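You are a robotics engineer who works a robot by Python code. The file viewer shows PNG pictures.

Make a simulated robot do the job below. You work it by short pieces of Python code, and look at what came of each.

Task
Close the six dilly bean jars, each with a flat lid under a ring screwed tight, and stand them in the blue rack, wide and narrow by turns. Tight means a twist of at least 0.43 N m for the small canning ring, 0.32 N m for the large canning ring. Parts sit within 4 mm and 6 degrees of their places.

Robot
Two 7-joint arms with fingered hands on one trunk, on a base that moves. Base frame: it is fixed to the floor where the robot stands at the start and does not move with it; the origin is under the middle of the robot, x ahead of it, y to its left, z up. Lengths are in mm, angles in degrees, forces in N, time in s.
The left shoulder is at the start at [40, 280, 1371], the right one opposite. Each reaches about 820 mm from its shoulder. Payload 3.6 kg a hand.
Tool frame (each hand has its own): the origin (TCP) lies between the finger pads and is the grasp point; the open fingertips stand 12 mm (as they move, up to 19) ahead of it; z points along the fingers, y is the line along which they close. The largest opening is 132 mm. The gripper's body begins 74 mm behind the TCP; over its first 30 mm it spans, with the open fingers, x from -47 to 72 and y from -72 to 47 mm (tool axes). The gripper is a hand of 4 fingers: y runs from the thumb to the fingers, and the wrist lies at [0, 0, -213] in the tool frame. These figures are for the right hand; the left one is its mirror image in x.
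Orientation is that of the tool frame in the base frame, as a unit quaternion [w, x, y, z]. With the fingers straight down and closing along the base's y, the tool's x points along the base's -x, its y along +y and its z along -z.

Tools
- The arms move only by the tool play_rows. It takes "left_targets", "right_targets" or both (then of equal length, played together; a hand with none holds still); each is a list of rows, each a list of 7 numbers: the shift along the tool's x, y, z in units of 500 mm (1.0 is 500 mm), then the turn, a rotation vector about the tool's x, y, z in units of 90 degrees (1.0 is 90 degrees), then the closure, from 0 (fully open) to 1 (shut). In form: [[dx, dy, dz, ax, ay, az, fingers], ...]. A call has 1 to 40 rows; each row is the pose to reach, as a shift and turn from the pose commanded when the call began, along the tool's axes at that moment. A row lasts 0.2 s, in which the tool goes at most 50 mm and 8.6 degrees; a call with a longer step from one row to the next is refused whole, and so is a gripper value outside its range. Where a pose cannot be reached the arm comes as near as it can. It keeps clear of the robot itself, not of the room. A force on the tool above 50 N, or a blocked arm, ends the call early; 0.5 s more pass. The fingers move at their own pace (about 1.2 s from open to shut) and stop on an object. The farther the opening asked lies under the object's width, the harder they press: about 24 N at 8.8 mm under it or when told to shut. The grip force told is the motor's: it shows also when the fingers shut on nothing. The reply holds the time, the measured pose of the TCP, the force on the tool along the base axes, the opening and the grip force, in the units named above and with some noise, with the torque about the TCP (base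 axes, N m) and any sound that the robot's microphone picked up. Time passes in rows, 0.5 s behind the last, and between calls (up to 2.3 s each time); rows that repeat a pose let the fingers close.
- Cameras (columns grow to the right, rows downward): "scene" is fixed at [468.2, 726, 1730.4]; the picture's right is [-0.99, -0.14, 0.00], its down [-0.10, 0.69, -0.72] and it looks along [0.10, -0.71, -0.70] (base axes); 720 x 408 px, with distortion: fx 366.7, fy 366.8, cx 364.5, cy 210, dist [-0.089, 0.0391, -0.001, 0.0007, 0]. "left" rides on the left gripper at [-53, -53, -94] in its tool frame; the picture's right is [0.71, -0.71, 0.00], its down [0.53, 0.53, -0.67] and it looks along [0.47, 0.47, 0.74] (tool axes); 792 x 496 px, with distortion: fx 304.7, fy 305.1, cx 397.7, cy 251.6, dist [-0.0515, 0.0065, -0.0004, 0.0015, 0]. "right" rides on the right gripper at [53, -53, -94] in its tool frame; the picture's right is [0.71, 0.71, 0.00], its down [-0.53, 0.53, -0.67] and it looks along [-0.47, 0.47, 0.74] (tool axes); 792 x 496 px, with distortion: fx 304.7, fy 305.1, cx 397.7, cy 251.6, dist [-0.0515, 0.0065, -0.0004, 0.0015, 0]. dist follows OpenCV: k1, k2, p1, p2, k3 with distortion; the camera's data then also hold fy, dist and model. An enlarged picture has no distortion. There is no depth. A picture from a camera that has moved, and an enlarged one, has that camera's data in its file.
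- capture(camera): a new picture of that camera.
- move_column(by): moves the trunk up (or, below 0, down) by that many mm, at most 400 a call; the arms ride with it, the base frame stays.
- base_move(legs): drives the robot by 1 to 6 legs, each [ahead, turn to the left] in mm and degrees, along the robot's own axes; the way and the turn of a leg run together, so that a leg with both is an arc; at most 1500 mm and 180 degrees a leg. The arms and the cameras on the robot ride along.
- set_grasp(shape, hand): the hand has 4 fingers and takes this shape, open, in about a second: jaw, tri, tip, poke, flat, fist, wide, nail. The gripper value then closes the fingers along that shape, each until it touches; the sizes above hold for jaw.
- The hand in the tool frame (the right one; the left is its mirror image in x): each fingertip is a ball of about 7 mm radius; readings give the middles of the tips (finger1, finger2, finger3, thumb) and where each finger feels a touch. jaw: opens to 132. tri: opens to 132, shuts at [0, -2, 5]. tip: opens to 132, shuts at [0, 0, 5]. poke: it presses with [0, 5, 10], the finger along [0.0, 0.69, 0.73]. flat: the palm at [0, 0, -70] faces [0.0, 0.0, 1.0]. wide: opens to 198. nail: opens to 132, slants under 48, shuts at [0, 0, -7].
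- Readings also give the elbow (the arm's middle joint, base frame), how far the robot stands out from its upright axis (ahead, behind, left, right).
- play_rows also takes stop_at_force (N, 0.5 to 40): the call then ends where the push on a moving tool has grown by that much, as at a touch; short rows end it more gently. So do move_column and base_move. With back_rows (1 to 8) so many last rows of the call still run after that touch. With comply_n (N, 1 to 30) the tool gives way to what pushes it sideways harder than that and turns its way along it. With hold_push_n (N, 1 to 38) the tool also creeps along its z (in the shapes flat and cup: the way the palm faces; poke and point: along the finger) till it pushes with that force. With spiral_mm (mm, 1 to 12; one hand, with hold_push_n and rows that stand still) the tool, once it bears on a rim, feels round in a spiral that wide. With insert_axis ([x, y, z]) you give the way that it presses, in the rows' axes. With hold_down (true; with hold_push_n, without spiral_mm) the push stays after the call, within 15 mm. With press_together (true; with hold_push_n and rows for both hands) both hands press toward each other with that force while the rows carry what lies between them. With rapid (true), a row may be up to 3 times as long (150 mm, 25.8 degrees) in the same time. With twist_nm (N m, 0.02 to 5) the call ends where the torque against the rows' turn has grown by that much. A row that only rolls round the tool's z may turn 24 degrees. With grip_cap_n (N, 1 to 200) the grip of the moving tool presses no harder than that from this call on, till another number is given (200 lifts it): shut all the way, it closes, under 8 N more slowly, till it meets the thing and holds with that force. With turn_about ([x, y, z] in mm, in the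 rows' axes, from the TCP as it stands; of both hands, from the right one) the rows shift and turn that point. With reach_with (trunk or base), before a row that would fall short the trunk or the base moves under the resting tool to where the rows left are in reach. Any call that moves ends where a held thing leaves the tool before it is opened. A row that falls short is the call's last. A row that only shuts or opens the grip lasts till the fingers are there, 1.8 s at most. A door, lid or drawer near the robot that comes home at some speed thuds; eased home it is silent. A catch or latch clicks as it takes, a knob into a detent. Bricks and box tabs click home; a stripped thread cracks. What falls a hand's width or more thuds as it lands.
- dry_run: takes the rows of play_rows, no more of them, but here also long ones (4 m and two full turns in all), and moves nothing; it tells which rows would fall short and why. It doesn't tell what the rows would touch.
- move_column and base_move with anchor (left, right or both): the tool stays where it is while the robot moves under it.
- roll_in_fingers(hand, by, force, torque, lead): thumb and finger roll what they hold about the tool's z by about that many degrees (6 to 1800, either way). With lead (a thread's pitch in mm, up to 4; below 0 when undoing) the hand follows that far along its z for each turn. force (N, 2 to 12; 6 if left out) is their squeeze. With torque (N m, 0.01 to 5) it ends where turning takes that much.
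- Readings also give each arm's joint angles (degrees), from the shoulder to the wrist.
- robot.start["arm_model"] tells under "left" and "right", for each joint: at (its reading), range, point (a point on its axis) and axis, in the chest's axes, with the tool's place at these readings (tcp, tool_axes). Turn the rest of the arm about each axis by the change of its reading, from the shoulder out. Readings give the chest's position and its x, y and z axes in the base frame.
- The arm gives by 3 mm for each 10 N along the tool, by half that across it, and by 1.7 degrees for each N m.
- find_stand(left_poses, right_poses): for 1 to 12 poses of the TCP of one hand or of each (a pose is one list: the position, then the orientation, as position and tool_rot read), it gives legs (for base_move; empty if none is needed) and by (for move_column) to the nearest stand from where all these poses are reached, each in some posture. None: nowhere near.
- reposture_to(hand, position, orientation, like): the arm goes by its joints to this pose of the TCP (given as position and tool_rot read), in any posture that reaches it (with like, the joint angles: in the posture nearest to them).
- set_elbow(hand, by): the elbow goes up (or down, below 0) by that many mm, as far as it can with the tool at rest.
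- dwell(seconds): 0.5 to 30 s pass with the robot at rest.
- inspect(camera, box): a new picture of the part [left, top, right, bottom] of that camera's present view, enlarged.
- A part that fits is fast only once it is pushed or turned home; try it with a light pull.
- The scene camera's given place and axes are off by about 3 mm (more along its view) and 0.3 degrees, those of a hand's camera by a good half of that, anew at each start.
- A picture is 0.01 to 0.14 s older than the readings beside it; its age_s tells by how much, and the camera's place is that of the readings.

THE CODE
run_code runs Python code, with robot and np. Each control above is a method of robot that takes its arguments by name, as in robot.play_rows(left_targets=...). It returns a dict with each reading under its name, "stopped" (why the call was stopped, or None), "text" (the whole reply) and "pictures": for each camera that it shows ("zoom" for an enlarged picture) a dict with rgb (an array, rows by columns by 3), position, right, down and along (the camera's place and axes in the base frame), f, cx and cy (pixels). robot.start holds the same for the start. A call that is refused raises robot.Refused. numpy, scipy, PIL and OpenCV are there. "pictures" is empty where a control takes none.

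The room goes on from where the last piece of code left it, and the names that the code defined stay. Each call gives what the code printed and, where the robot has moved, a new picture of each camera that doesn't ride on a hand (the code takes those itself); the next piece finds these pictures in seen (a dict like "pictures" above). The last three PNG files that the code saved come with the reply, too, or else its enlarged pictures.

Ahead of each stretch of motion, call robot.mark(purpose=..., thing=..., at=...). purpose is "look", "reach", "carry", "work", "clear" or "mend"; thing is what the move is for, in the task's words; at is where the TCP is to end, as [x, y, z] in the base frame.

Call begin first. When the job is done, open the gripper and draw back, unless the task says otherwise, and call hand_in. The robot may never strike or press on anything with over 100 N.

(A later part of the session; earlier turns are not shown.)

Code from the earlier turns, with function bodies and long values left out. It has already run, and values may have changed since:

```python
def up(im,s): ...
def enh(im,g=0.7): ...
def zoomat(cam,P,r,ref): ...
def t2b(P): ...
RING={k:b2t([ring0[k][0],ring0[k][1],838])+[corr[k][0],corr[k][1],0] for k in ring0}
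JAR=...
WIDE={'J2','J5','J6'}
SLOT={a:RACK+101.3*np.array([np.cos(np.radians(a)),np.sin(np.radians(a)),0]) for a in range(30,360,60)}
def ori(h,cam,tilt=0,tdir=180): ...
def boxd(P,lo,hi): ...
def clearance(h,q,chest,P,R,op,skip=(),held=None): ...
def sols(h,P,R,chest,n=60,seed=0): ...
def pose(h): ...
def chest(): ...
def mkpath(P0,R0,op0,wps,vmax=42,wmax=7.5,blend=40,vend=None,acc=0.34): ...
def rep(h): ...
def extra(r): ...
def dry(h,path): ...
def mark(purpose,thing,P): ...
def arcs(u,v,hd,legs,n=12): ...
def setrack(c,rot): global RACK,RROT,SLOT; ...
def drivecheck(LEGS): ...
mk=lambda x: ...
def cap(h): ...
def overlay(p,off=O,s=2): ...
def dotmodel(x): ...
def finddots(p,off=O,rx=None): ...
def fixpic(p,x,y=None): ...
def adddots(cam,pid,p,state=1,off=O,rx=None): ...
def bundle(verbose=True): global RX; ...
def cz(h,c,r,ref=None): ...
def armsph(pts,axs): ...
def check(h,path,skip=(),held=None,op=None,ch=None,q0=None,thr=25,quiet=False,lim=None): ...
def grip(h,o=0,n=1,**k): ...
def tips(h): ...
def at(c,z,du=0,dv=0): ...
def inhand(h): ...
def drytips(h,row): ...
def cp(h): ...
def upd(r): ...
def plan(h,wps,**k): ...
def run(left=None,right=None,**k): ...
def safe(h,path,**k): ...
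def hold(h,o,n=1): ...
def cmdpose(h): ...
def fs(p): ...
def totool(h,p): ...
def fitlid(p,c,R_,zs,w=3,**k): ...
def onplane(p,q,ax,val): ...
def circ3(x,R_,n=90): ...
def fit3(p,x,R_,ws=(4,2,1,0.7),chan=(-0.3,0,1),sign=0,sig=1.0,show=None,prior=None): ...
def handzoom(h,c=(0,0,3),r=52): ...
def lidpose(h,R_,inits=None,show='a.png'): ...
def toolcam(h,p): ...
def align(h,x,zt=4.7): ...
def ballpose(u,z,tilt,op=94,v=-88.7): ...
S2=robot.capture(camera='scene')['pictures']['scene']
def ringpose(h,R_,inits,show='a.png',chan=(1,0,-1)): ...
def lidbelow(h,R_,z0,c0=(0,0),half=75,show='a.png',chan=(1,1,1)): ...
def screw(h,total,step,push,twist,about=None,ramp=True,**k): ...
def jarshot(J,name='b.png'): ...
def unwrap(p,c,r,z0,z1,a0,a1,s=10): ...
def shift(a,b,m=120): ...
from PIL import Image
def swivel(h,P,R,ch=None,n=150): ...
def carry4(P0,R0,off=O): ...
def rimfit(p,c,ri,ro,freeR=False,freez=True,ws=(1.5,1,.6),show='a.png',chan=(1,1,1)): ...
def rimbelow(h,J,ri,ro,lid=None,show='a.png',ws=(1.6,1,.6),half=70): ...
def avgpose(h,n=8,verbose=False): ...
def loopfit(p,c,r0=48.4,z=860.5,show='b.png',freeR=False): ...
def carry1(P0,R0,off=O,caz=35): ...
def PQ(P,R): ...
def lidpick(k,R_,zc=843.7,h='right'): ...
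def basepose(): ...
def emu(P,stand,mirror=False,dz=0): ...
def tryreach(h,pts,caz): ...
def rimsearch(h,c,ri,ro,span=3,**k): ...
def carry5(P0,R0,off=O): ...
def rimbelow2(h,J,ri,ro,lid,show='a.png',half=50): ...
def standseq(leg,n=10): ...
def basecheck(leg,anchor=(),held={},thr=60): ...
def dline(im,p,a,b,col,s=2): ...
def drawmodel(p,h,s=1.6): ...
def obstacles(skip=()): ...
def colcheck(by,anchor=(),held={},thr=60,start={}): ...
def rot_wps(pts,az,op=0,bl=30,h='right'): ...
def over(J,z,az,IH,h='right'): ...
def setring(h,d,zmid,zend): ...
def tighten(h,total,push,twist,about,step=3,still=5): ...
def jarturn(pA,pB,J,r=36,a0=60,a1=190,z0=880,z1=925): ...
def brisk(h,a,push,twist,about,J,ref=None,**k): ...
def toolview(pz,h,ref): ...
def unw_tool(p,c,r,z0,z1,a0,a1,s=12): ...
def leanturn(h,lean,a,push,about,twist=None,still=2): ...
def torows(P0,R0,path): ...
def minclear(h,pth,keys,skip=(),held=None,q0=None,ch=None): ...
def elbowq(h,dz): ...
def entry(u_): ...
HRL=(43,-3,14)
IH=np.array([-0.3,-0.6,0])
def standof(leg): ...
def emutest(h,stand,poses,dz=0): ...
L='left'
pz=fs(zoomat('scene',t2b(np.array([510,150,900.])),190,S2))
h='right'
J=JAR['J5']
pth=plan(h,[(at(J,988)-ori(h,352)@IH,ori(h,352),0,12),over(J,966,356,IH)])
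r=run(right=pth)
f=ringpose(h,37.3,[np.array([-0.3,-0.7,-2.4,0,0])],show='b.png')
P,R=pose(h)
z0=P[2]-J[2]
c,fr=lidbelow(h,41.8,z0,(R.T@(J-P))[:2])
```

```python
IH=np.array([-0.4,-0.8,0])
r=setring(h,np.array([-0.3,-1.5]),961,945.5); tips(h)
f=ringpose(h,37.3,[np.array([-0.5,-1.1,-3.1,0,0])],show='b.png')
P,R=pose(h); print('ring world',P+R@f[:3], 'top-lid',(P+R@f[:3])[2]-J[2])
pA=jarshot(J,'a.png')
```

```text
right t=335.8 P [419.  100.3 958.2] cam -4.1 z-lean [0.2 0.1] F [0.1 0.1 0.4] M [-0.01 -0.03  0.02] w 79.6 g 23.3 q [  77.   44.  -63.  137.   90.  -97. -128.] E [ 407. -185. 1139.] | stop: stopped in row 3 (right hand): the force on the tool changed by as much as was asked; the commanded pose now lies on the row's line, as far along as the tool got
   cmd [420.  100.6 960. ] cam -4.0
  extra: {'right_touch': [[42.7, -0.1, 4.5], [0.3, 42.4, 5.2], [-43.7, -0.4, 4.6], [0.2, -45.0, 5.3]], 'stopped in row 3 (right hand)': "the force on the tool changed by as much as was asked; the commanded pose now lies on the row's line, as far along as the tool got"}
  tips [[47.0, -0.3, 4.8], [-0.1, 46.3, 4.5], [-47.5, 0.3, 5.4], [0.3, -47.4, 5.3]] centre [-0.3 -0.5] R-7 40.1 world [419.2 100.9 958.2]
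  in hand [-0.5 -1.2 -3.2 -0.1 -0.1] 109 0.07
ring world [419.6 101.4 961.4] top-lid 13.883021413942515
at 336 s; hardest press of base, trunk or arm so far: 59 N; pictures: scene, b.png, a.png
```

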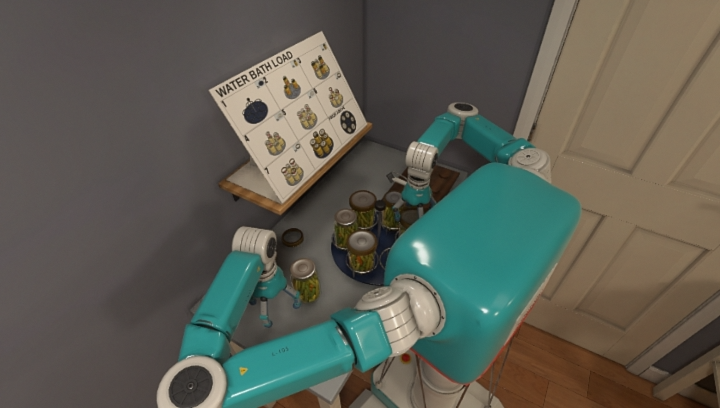

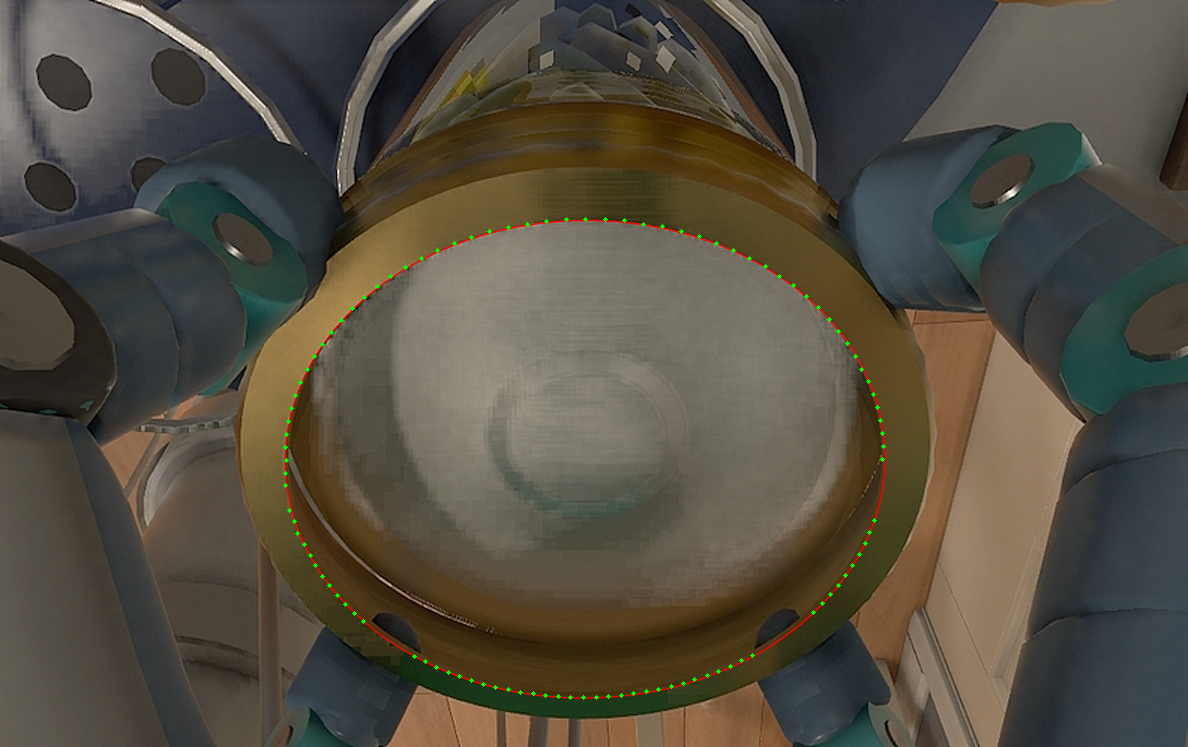

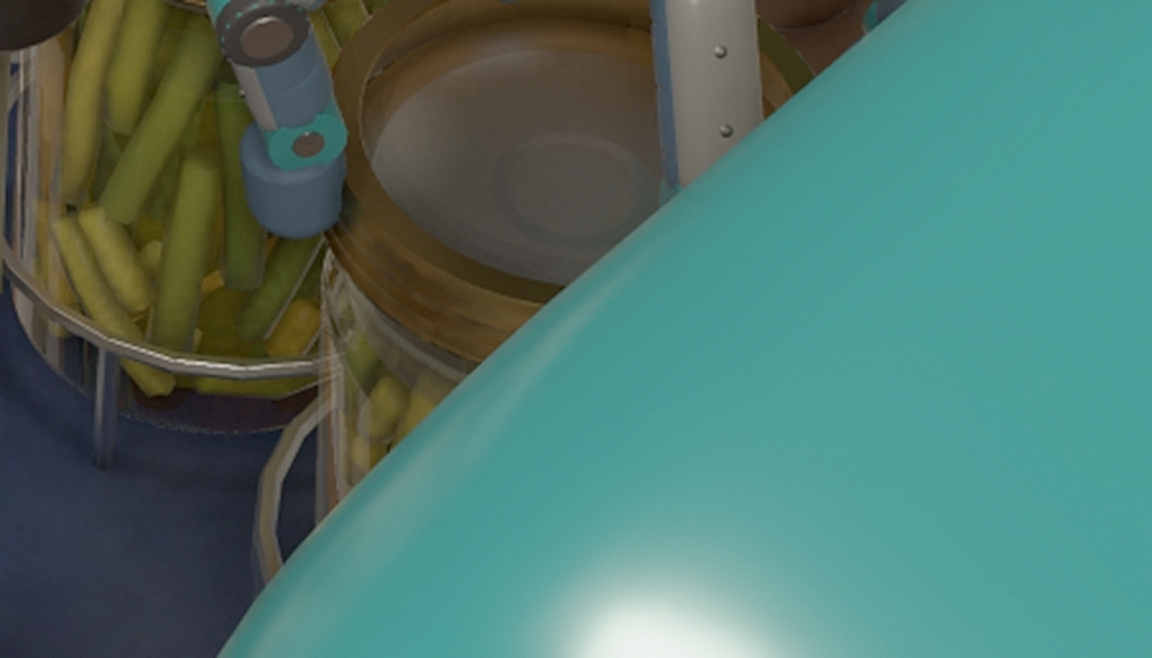

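```python
r=setring(h,np.array([0.8,0.2]),957,945.5); tips(h)
f=ringpose(h,37.3,[np.array([-0.5,-1.1,-3.1,0,0])],show='b.png')
P,R=pose(h); print('ring world',P+R@f[:3], 'top-lid',(P+R@f[:3])[2]-J[2])
pA=jarshot(J,'a.png'); hA=cap(h)
```

```text
right t=337.2 P [420.1 100.2 949.2] cam -4.1 z-lean [ 0.1 -0.1] F [-1.6  0.4  2.2] M [-0.04  0.04 -0.03] w 79.6 g 24.3 q [  76.   44.  -64.  136.   88.  -96. -128.] E [ 403. -183. 1136.] | stop: stopped in row 4 (right hand): the force on the tool changed by as much as was asked; the commanded pose now lies on the row's line, as far along as the tool got
   cmd [420.9 100.7 949.7] cam -4.0
  extra: {'right_touch': [[43.4, -0.1, 5.4], [0.2, 43.1, 4.7], [-44.4, -0.4, 4.7], [0.1, -45.0, 5.0]], 'stopped in row 4 (right hand)': "the force on the tool changed by as much as was asked; the commanded pose now lies on the row's line, as far along as the tool got"}
  tips [[47.0, -0.3, 4.8], [-0.1, 46.3, 4.5], [-47.5, 0.3, 5.4], [0.3, -47.4, 5.3]] centre [-0.3 -0.5] R-7 40.1 world [420.4 100.8 949.2]
  in hand [-0.8 -0.9 -2.  -0.2 -0.1] 119 0.06
ring world [420.2 101.4 951.2] top-lid 3.6947905981905933
at 337 s; hardest press of base, trunk or arm so far: 59 N; pictures: scene, b.png, a.png
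```

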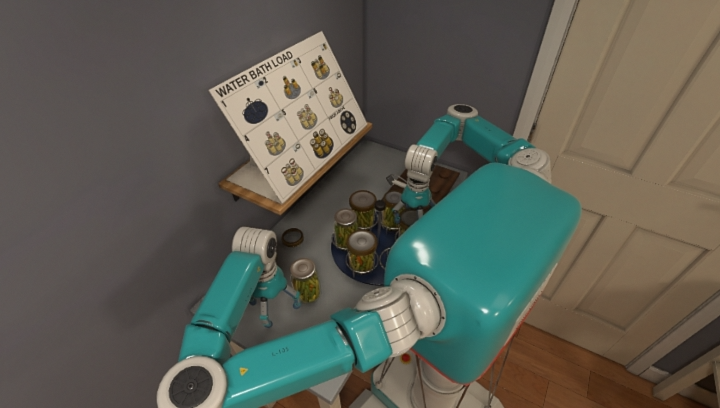

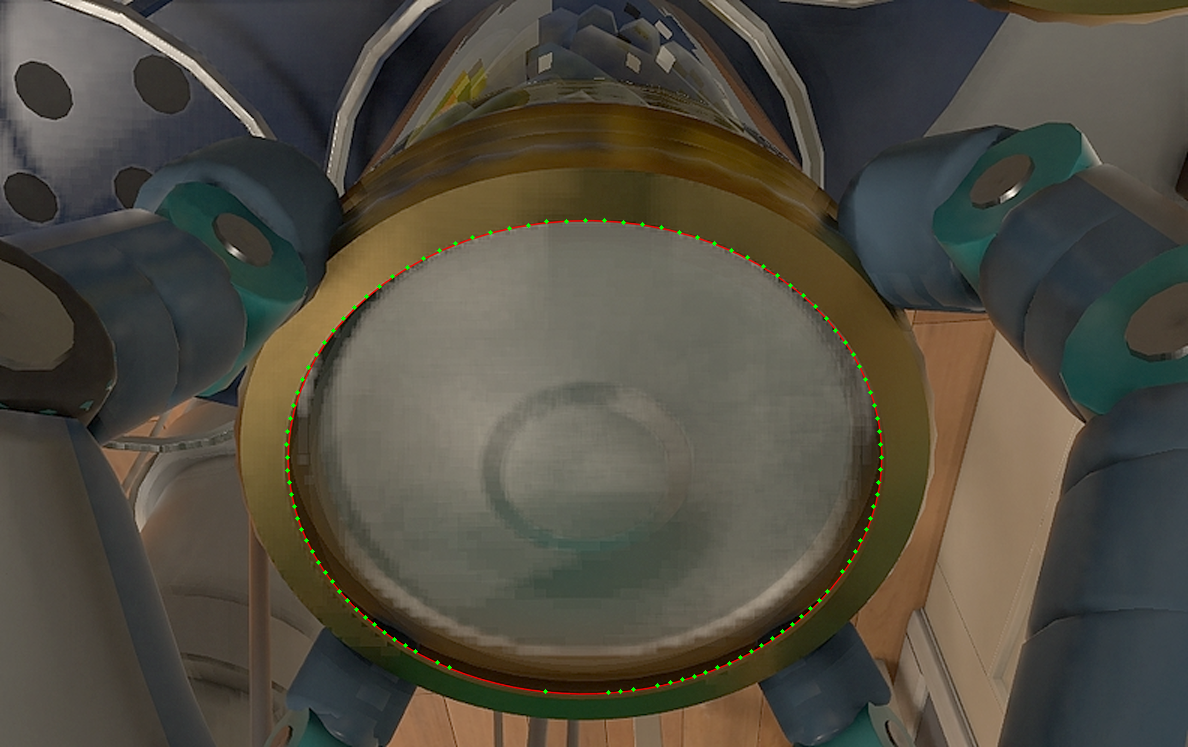

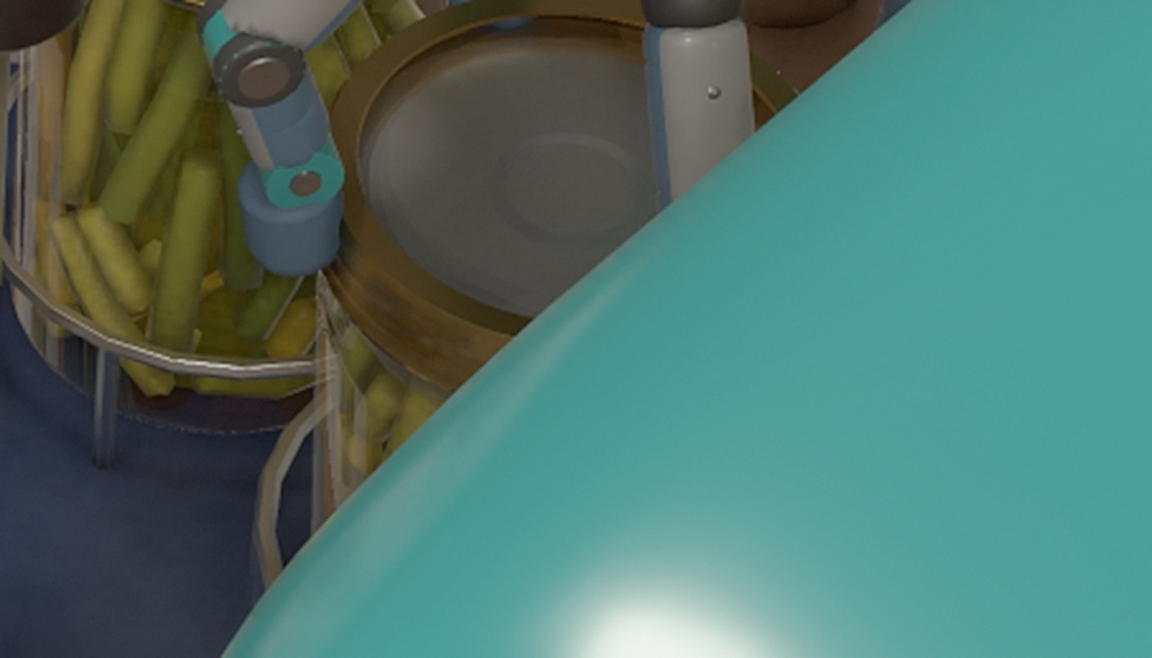

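```python
IH=np.array([-0.6,-0.8,0])
mark('work','large canning ring',at(J,945))
r=screw(h,265,14,8,0.12,about=IH)
pB=jarshot(J,'a.png')
f=ringpose(h,37.3,[np.array([-0.5,-1.1,-2.5,0,0])],show='b.png')
P,R=pose(h); print('ring world',P+R@f[:3], 'TCP-lid',P[2]-J[2])
Image.fromarray(up(cap(h)['rgb'],1.6)).save('c.png')
```

```text
right t=342.2 P [422.4 102.6 946.8] cam 103.8 z-lean [0.2 0.1] F [-1.5  0.6  1.6] M [-0.02 -0.02 -0.08] w 79.6 g 23.7 q [  72.   42.  -61.  136.   86. -100.  123.] E [ 404. -185. 1116.] | stop: stopped in row 20 (right hand): the torque grew by the amount asked; the commanded pose is now the measured one
  extra: {'right_touch': [[42.7, -0.5, 5.0], [0.2, 42.6, 5.2], [-43.6, -0.1, 5.9], [-0.6, -45.4, 5.3]], 'stopped in row 20 (right hand)': 'the torque grew by the amount asked; the commanded pose is now the measured one'}
  tips [[47.0, -0.3, 4.8], [-0.1, 46.3, 4.5], [-47.5, 0.3, 5.4], [0.3, -47.4, 5.3]] centre [-0.3 -0.5] R-7 40.1 world [421.8 102.7 946.8]
  turned 252.1, sank 2.4, cmd [422.3 101.7 945. ]
  in hand [-0.8 -0.9 -2.   0.   0.1] 119 0.05
ring world [421.2 102.4 948.8] TCP-lid -0.7000000000000455
at 342 s; hardest press of base, trunk or arm so far: 59 N; pictures: scene, a.png, b.png, c.png
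```

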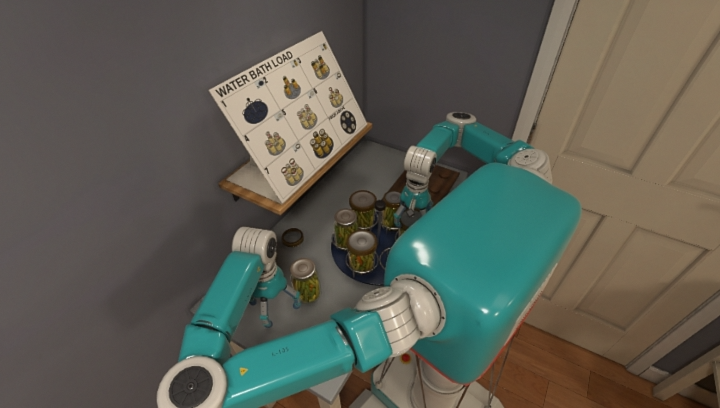

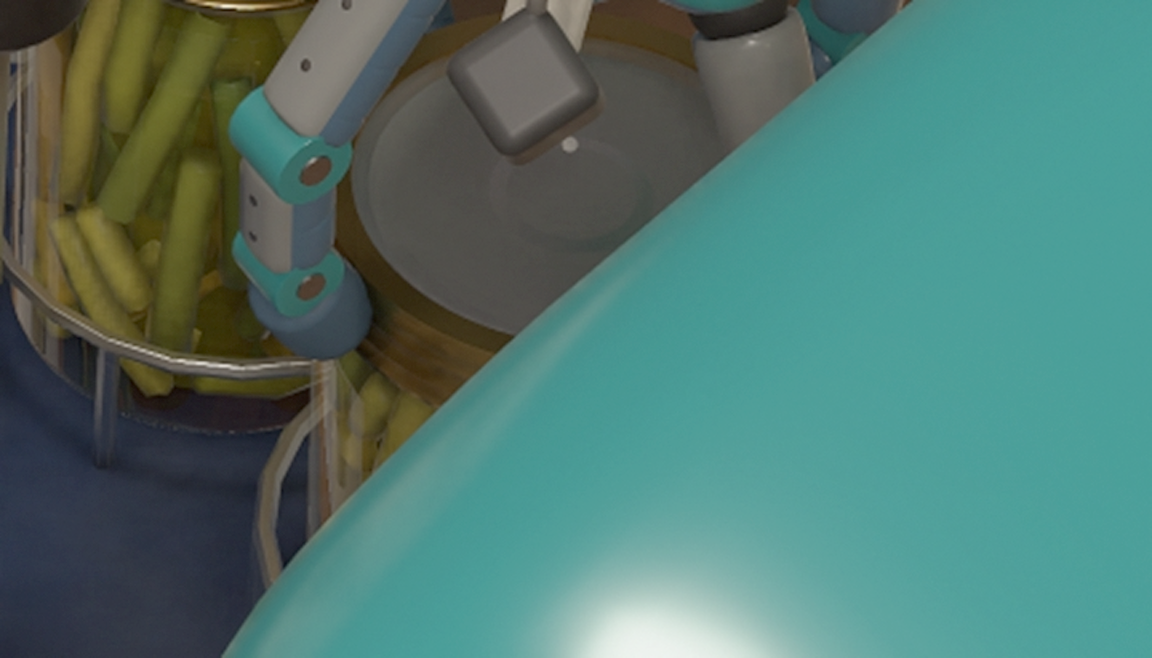

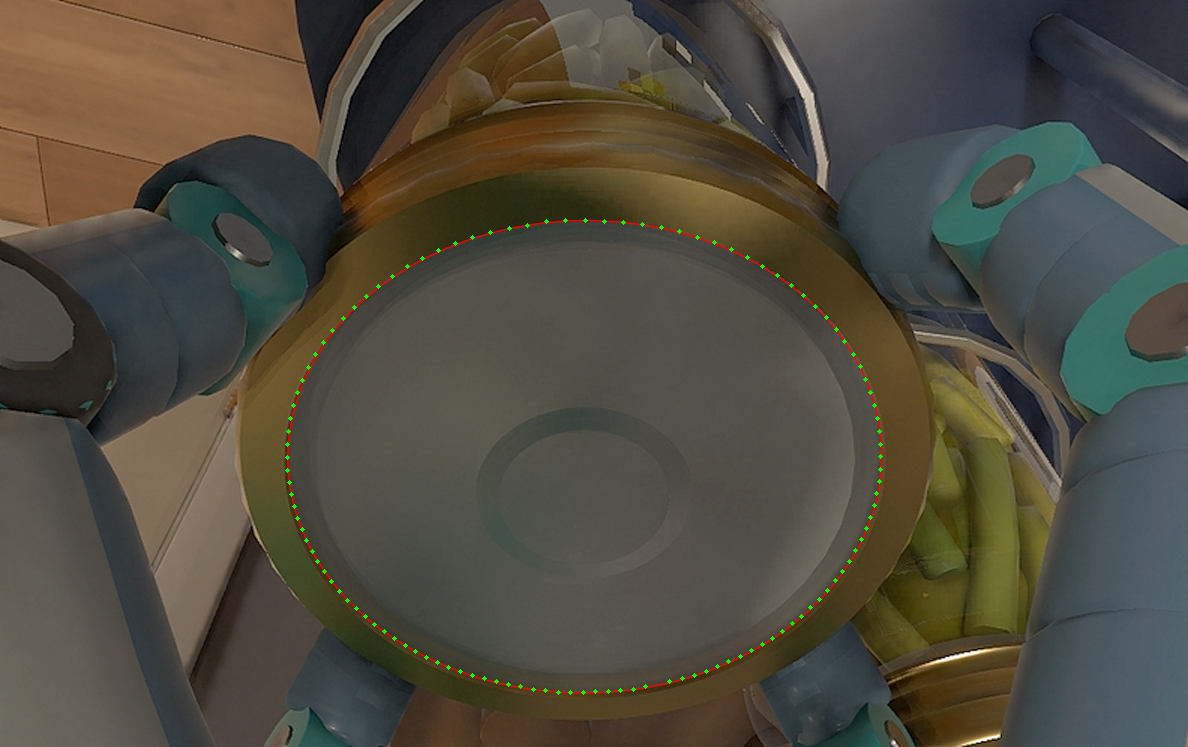

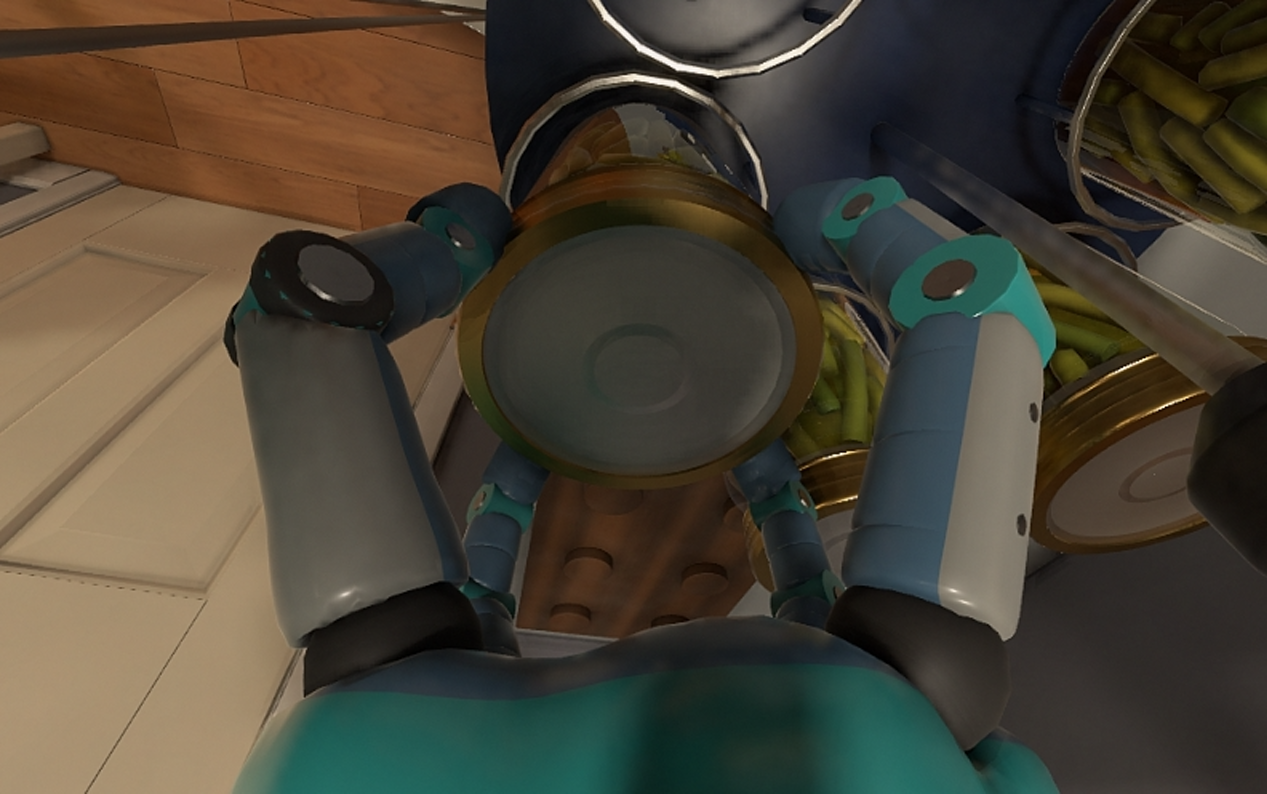

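```python
IH=np.array([-0.7,-0.8,0])
r=tighten(h,14,34,0.72,IH,step=2.8,still=7)
pC=jarshot(J,'a.png')
```

```text
right t=345.7 P [423.2 102.1 944.1] cam 91.2 z-lean [0.4 0.3] F [-2.1 -4.2 33.2] M [-0.02  0.21  0.55] w 79.2 g 24.2 q [  71.   41.  -61.  136.   85. -101.  136.] E [ 403. -183. 1108.] | stop: None
  extra: {'right_still pressing with': 34, 'right_touch': [[43.7, -0.2, 4.6], [0.4, 42.1, 5.0], [-44.4, -0.3, 4.0], [0.3, -44.6, 5.1]]}
  tips [[47.0, -0.3, 4.8], [-0.1, 46.3, 4.5], [-47.0, -1.0, 4.0], [0.3, -47.4, 5.3]] centre [-0.  -0.6] R-7 39.9 world [422.8 102.5 944.1]
  turned 12.6 cmd [422.4 101.5 930.3]
at 346 s; hardest press of base, trunk or arm so far: 59 N; pictures: scene, a.png
```

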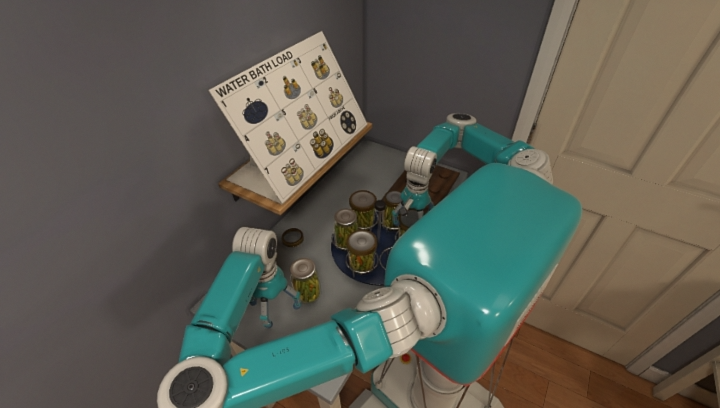

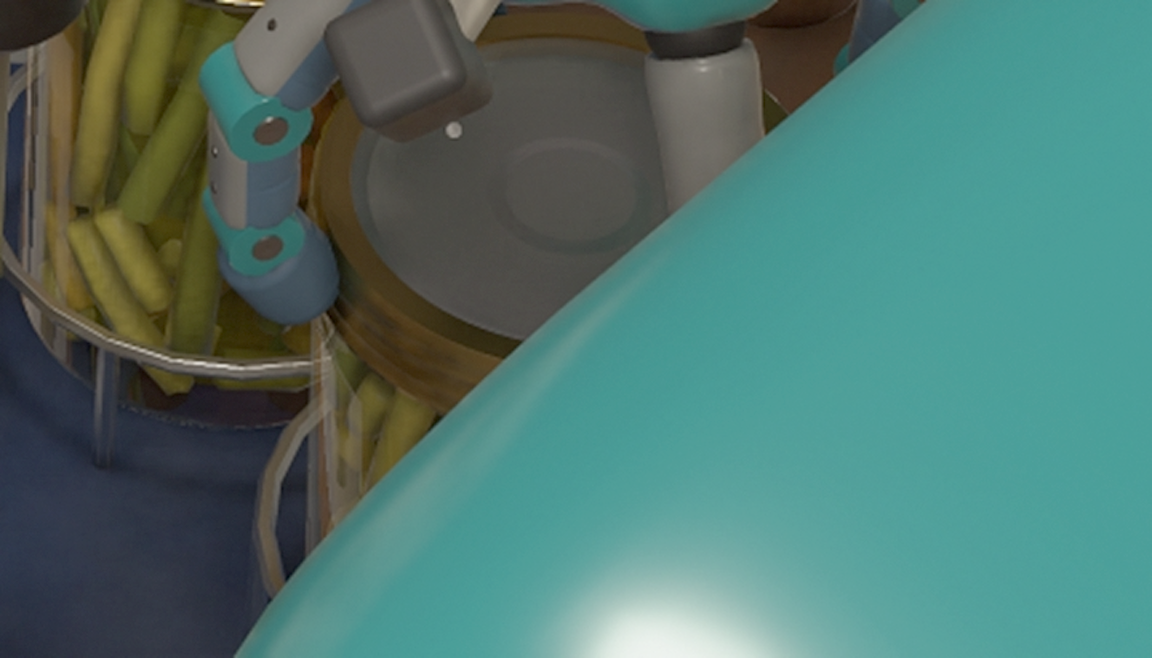

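```python
JAR['J5']=np.array([421.3,102.4,948.5]); J6=JAR['J6']
Pa=np.array([422.2,101.6,945.5])
rel=[(at(Pa,938),ori(h,90.8),0),(Pa,ori(h,91.4),0),(Pa,ori(h,91.4),96)]
wps=[(at(Pa,982),ori(h,94),96,10),(np.array([445,50,983.]),ori(h,120),98,30),(np.array([507,30,983.]),ori(h,150),100,30),(np.array([575,48,982.]),ori(h,178),100,30),(at(J6,974),ori(h,205),100,0)]
pth=rel+mkpath(Pa,ori(h,91.4),96,wps,wmax=8.3)
safe(h,pth,skip=('J5',),thr=40,lim={'rightwall':15,'J1':3})
mark('clear','large canning ring',Pa); r=run(right=pth[:3])
mark('reach','large canning ring',at(J6,945)); r=run(right=pth[3:])
ref=cap(h); Image.fromarray(up(ref['rgb'],1.6)).save('c.png')
pz=cz(h,J6,62,ref); x=rimfit(pz,at(J6,948.5),37.3,43,ws=(3,1.5,1,.6),chan=(1,0,-1))
```

```text
plan right 20 rows; q [  80.   33.  -60.   95.   85. -100.   -8.] elbow [ 435. -135. 1137.] {'shelf': (22, 'neck', 19), 'card': (28, 'neck', 19), 'knob': (17, 'finger', 19), 'J1': (0, 'finger', 2), 'J4': (7, 'finger', 19), 'J6': (13, 'finger', 17)} BAD [('J1', 'finger', 0, 2), ('J1', 'finger', 0, 3), ('J4', 'finger', 7, 19)]
Traceback (most recent call last):
  File "code210", line 6, in <module>
    safe(h,pth,skip=('J5',),thr=40,lim={'rightwall':15,'J1':3})
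    ~~~~^^^^^^^^^^^^^^^^^^^^^^^^^^^^^^^^^^^^^^^^^^^^^^^^^^^^^^^
  File "code33", line 28, in safe
    if check.bad: raise RuntimeError('clearance')
                  ^^^^^^^^^^^^^^^^^^^^^^^^^^^^^^^
RuntimeError: clearance
at 346 s; hardest press of base, trunk or arm so far: 59 N; pictures: none, as the robot has not moved
```

```python
def scenejar(k,show=None,z=None):
    c=JAR[k]; w=k in WIDE; pz=fs(zoomat('scene',t2b(at(c,c[2])),60,S2)); print(k,end='')
    return rimfit(pz,at(c,z or (948.5 if w else 956)),37.3 if w else 28.8,43 if w else 34.5,freez=False,ws=(4,2,1,.6),chan=(1,0,-1),show=show)
for k in ('J1','J2','J6'): scenejar(k,'a.png' if k=='J1' else None)
pz=fs(zoomat('scene',t2b(at(SLOT[90],860)),70,S2)); loopfit(pz,SLOT[90],r0=48.2)
ref=cap(h); pz=cz(h,at(JAR['J1'],950),50,ref); Image.fromarray(enh(up(pz['rgb'],1.5))).save('c.png')
```

```text
J1  rim [506.7  51.1 956.   28.8  34.5] 94
J2  rim [510.4 256.  948.5  37.3  43. ] 86
J6  rim [594.4 103.  948.5  37.3  43. ] 80
  loop [511.2 253.8  48.2] 79
at 346 s; hardest press of base, trunk or arm so far: 59 N; pictures: a.png, b.png, c.png
```

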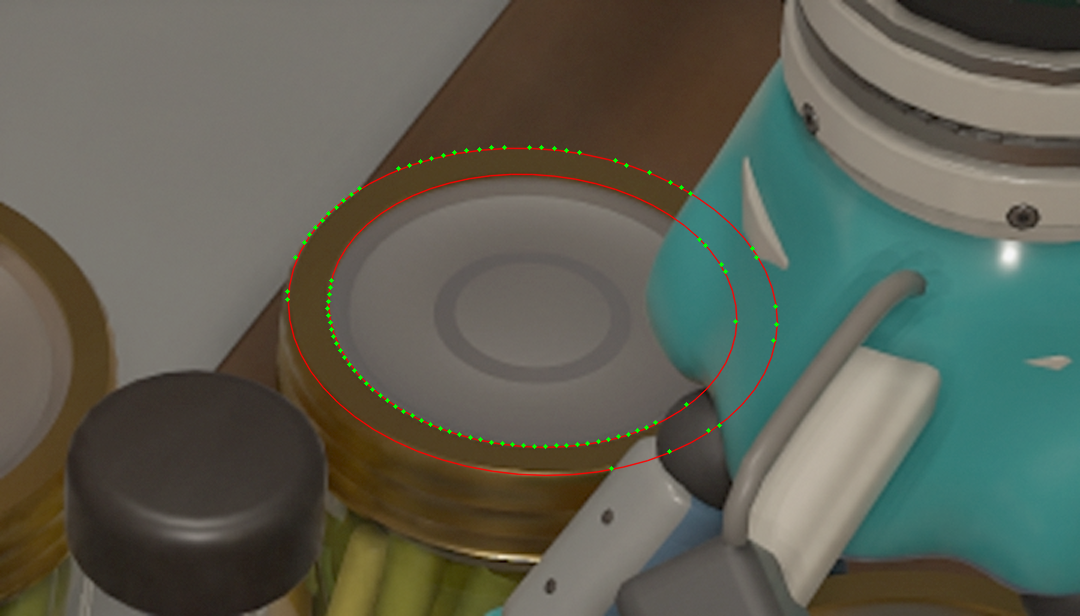

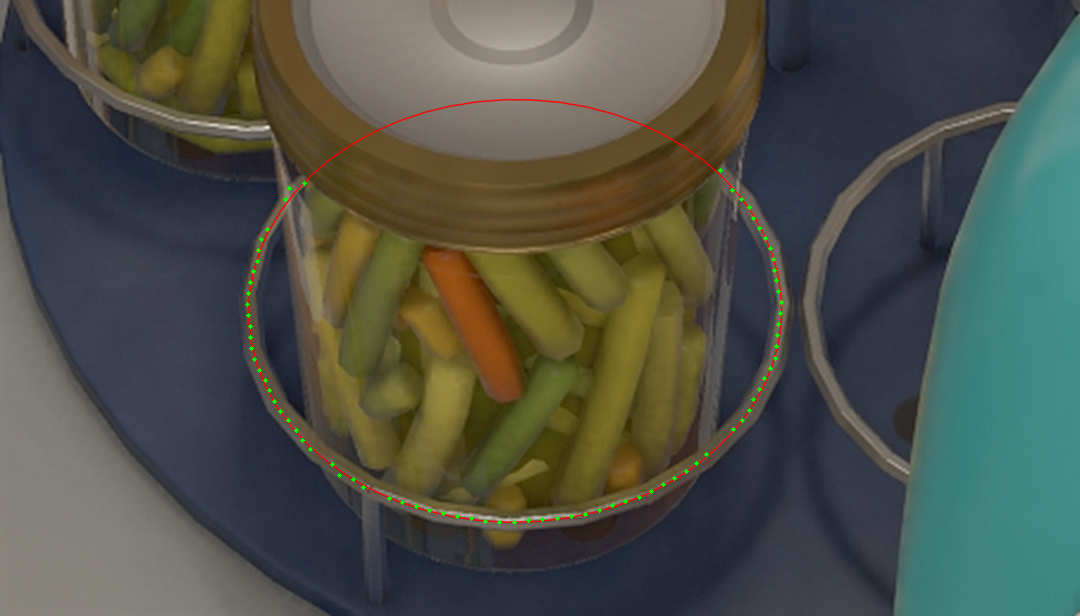

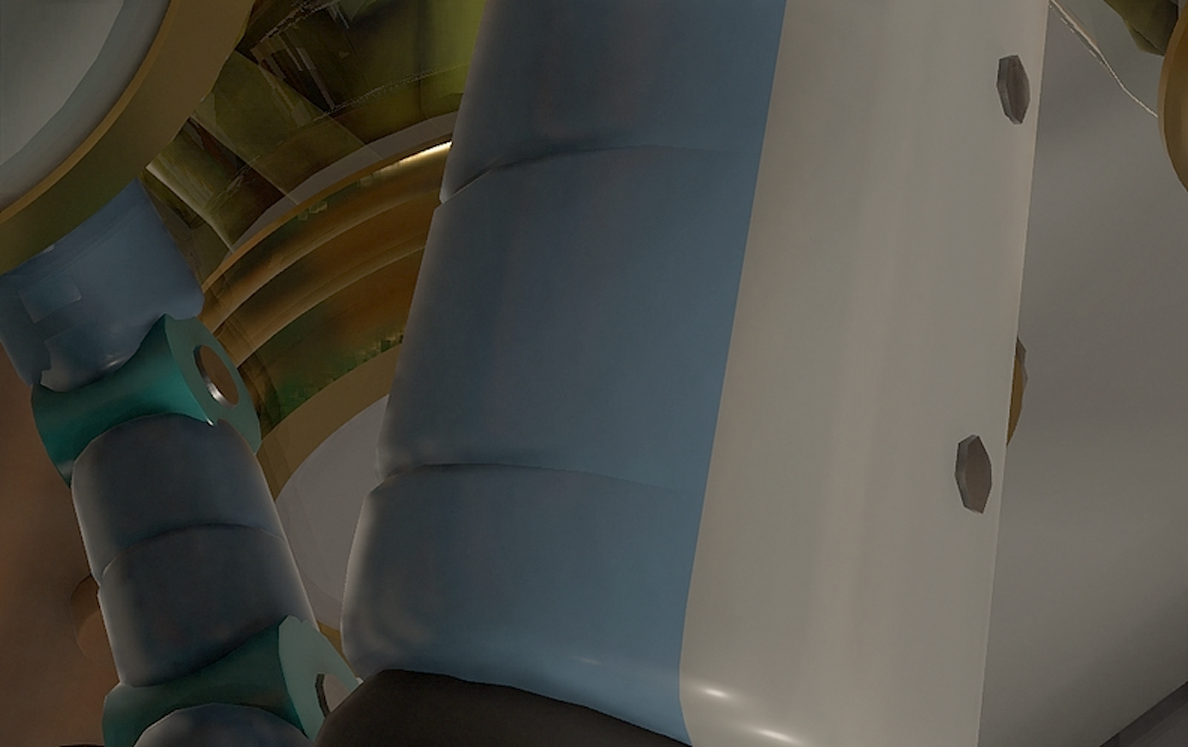

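```python
JAR['J1']=np.array([506.8,49.7,956.]); JAR['J6']=np.array([594.4,101.3,948.5]); J6=JAR['J6']
Pa=np.array([422.0,101.8,945.5]); Pb=Pa+[-0.8,0.5,1]
rel=[(at(Pa,938),ori(h,90.8),0),(Pa,ori(h,91.4),0),(Pb,ori(h,91),91)]
wps=[(at(Pb,983),ori(h,87),93,10),(np.array([445,50,984.]),ori(h,92),96,30),(np.array([507,30,984.]),ori(h,98),98,30),(np.array([575,48,983.]),ori(h,104),98,30),(at(J6,975),ori(h,108),98,0)]
pth=rel+mkpath(Pb,ori(h,91),91,wps,wmax=8.3)
safe(h,pth,skip=('J5',),thr=40,lim={'rightwall':15,'J1':1})
mark('clear','large canning ring',Pa); r=run(right=pth[:3])
mark('reach','large canning ring',at(J6,945)); r=run(right=pth[3:])
ref=cap(h); Image.fromarray(up(ref['rgb'],1.6)).save('c.png')
pz=cz(h,J6,62,ref); x=rimfit(pz,at(J6,948.5),37.3,43,ws=(3,1.5,1,.6),chan=(1,0,-1))
scenejar('J1')
```

```text
plan right 12 rows; q [  80.   33.  -59.   95.   84. -101.   89.] elbow [ 435. -134. 1135.] {'shelf': (22, 'neck', 11), 'card': (29, 'neck', 11), 'knob': (16, 'finger', 11), 'J1': (4, 'finger', 2), 'J4': (11, 'finger', 11), 'J6': (13, 'finger', 10)} ok []
right t=346.7 P [421.4 102.4 945.5] cam 91.3 z-lean [-0.1 -0.1] F [-0.  -0.2 -0.1] M [ 0.03 -0.02  0.02] w 85.0 g 0.0 q [ 75.  43. -64. 136.  88. -98. 136.] E [ 406. -181. 1126.] | stop: None
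   cmd [421.2 102.4 946.9] cam 91.0
right t=348.9 P [594.7 103.1 973.3] cam 107.8 z-lean [0. 0.] F [-0.4  0.4 -0.5] M [ 0.02  0.01 -0.05] w 94.9 g 0.1 q [ 82.  34. -62.  96.  87. -99.  90.] E [ 437. -137. 1148.] | stop: None
   cmd [594.4 101.  975. ] cam 108.0
  rim [594.7 101.7 947.6  37.3  43. ] 125
J1  rim [506.7  51.1 956.   28.8  34.5] 102
at 349 s; hardest press of base, trunk or arm so far: 59 N; pictures: scene, c.png, a.png
```

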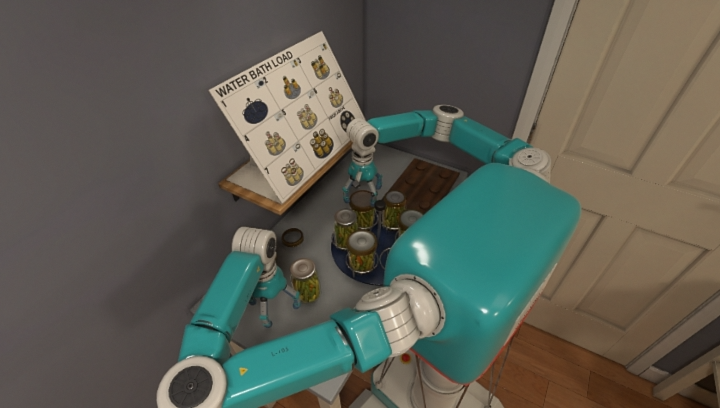

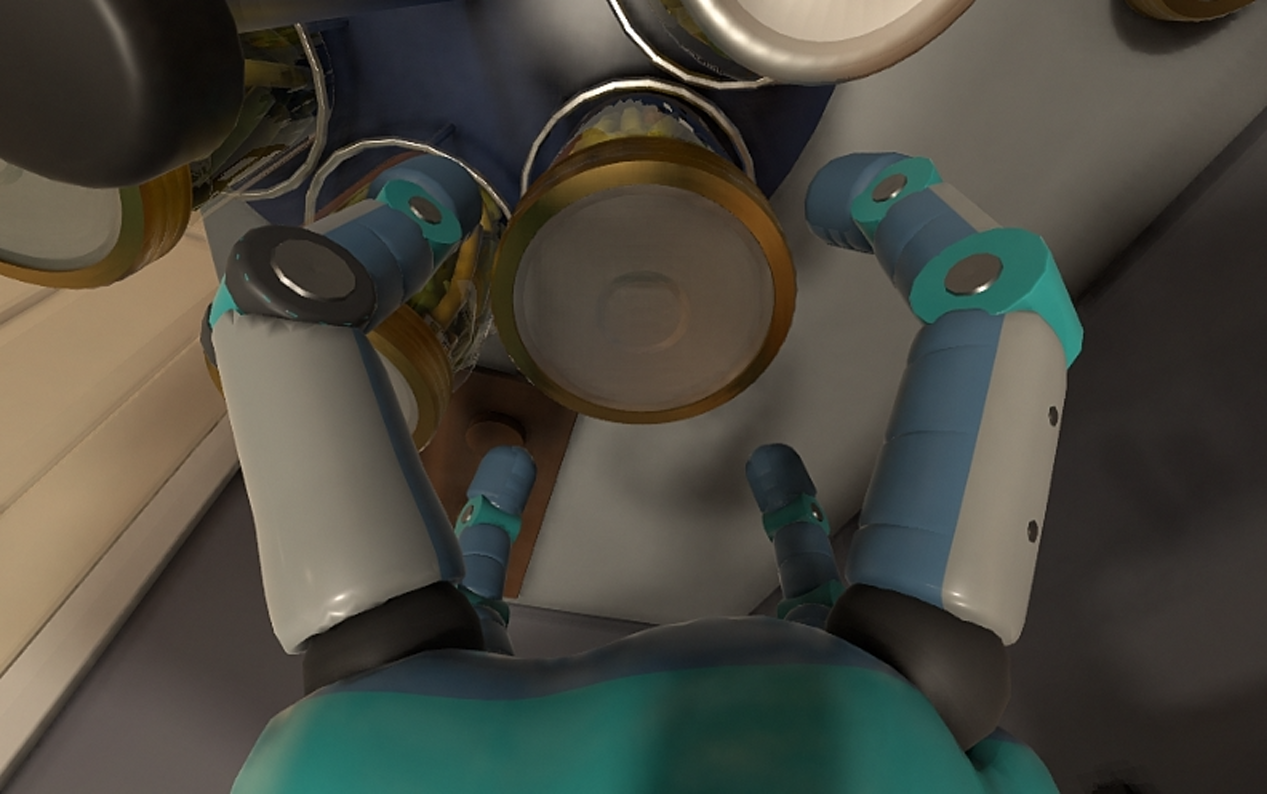

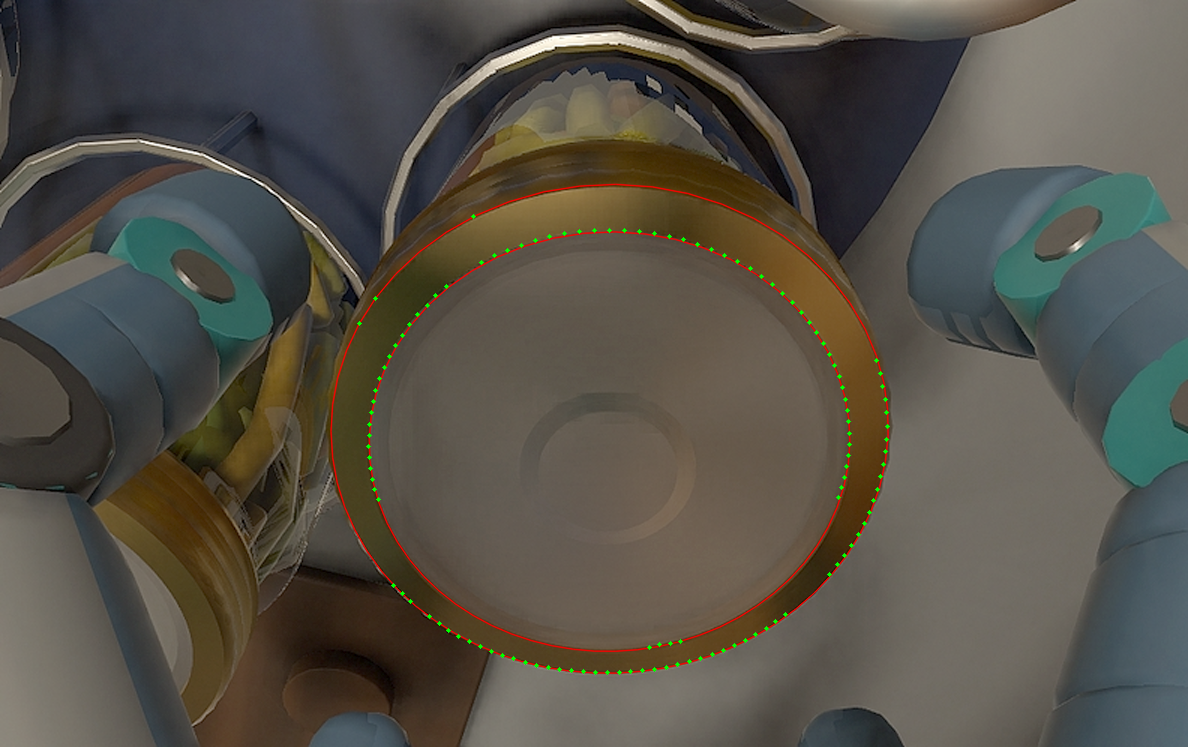

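```python
J=J6=np.array([594.7,101.6,947.8]); JAR['J6']=J6
pl=cz(h,at(SLOT[330],860),62,ref); Lp=loopfit(pl,SLOT[330],r0=48.2,show='b.png')
IH=np.array([-0.3,-0.7,0])
pth=plan(h,[(at(J,945)-ori(h,110)@IH+[0,-0.6,0],ori(h,110),95,0)])
safe(h,pth,skip=('J6',),thr=30,lim={'J4':3,'J1':3})
r=run(right=pth); grip(h,grip_cap_n=200)
f=ringpose(h,37.3,[np.array([-0.5,-1.1,-2.5,0,0]),np.array([1,1,-3,0,0])],show='a.png'); P,R=pose(h); print('ring world',P+R@f[:3])
```

```text
loop [594.2  98.9  48.2] 51
 plan right 3 rows; q [ 79.  33. -64.  95.  84. -96.  87.] elbow [ 435. -138. 1130.] {'shelf': (18, 'neck', 2), 'card': (25, 'neck', 1), 'knob': (16, 'finger', 0), 'J1': (17, 'finger', 0), 'J4': (7, 'finger', 2)} ok []
right t=349.9 P [594.7 101.9 945.1] cam 109.9 z-lean [-0.2  0.1] F [-0.7 -0.3  0.3] M [-0.02 -0.02  0.01] w 94.9 g 0.1 q [ 79.  33. -64.  96.  84. -97.  87.] E [ 434. -140. 1130.] | stop: None
   cmd [595.5 101.1 945. ] cam 110.0
right t=351.2 P [594.8 101.6 945.1] cam 110.0 z-lean [-0.1  0.1] F [ 0.3 -0.5  0. ] M [0.03 0.01 0.1 ] w 80.7 g 23.6 q [ 79.  34. -64.  96.  84. -97.  87.] E [ 434. -140. 1130.] | stop: None
  extra: {'left_mean force': [0.45, -0.28, -0.04], 'right_mean force': [0.17, -0.15, 0.27], 'right_touch': [[44.0, 2.1, 5.1], [-1.3, 43.2, 4.5], [-44.2, -1.1, 4.9], [0.9, -44.9, 4.8]]}
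  tips [[47.3, -0.3, 4.4], [0.1, 46.7, 5.6], [-48.3, -0.6, 5.4], [-0.3, -47.4, 5.3]] centre [-0.5 -0.3] R-7 40.4 world [594.2 101.3 945.1]
  in hand [-0.8 -0.4 -2.6 -0.  -0.1] 109 0.07
ring world [594.1 101.1 947.7]
at 351 s; hardest press of base, trunk or arm so far: 59 N; pictures: scene, b.png, a.png
```

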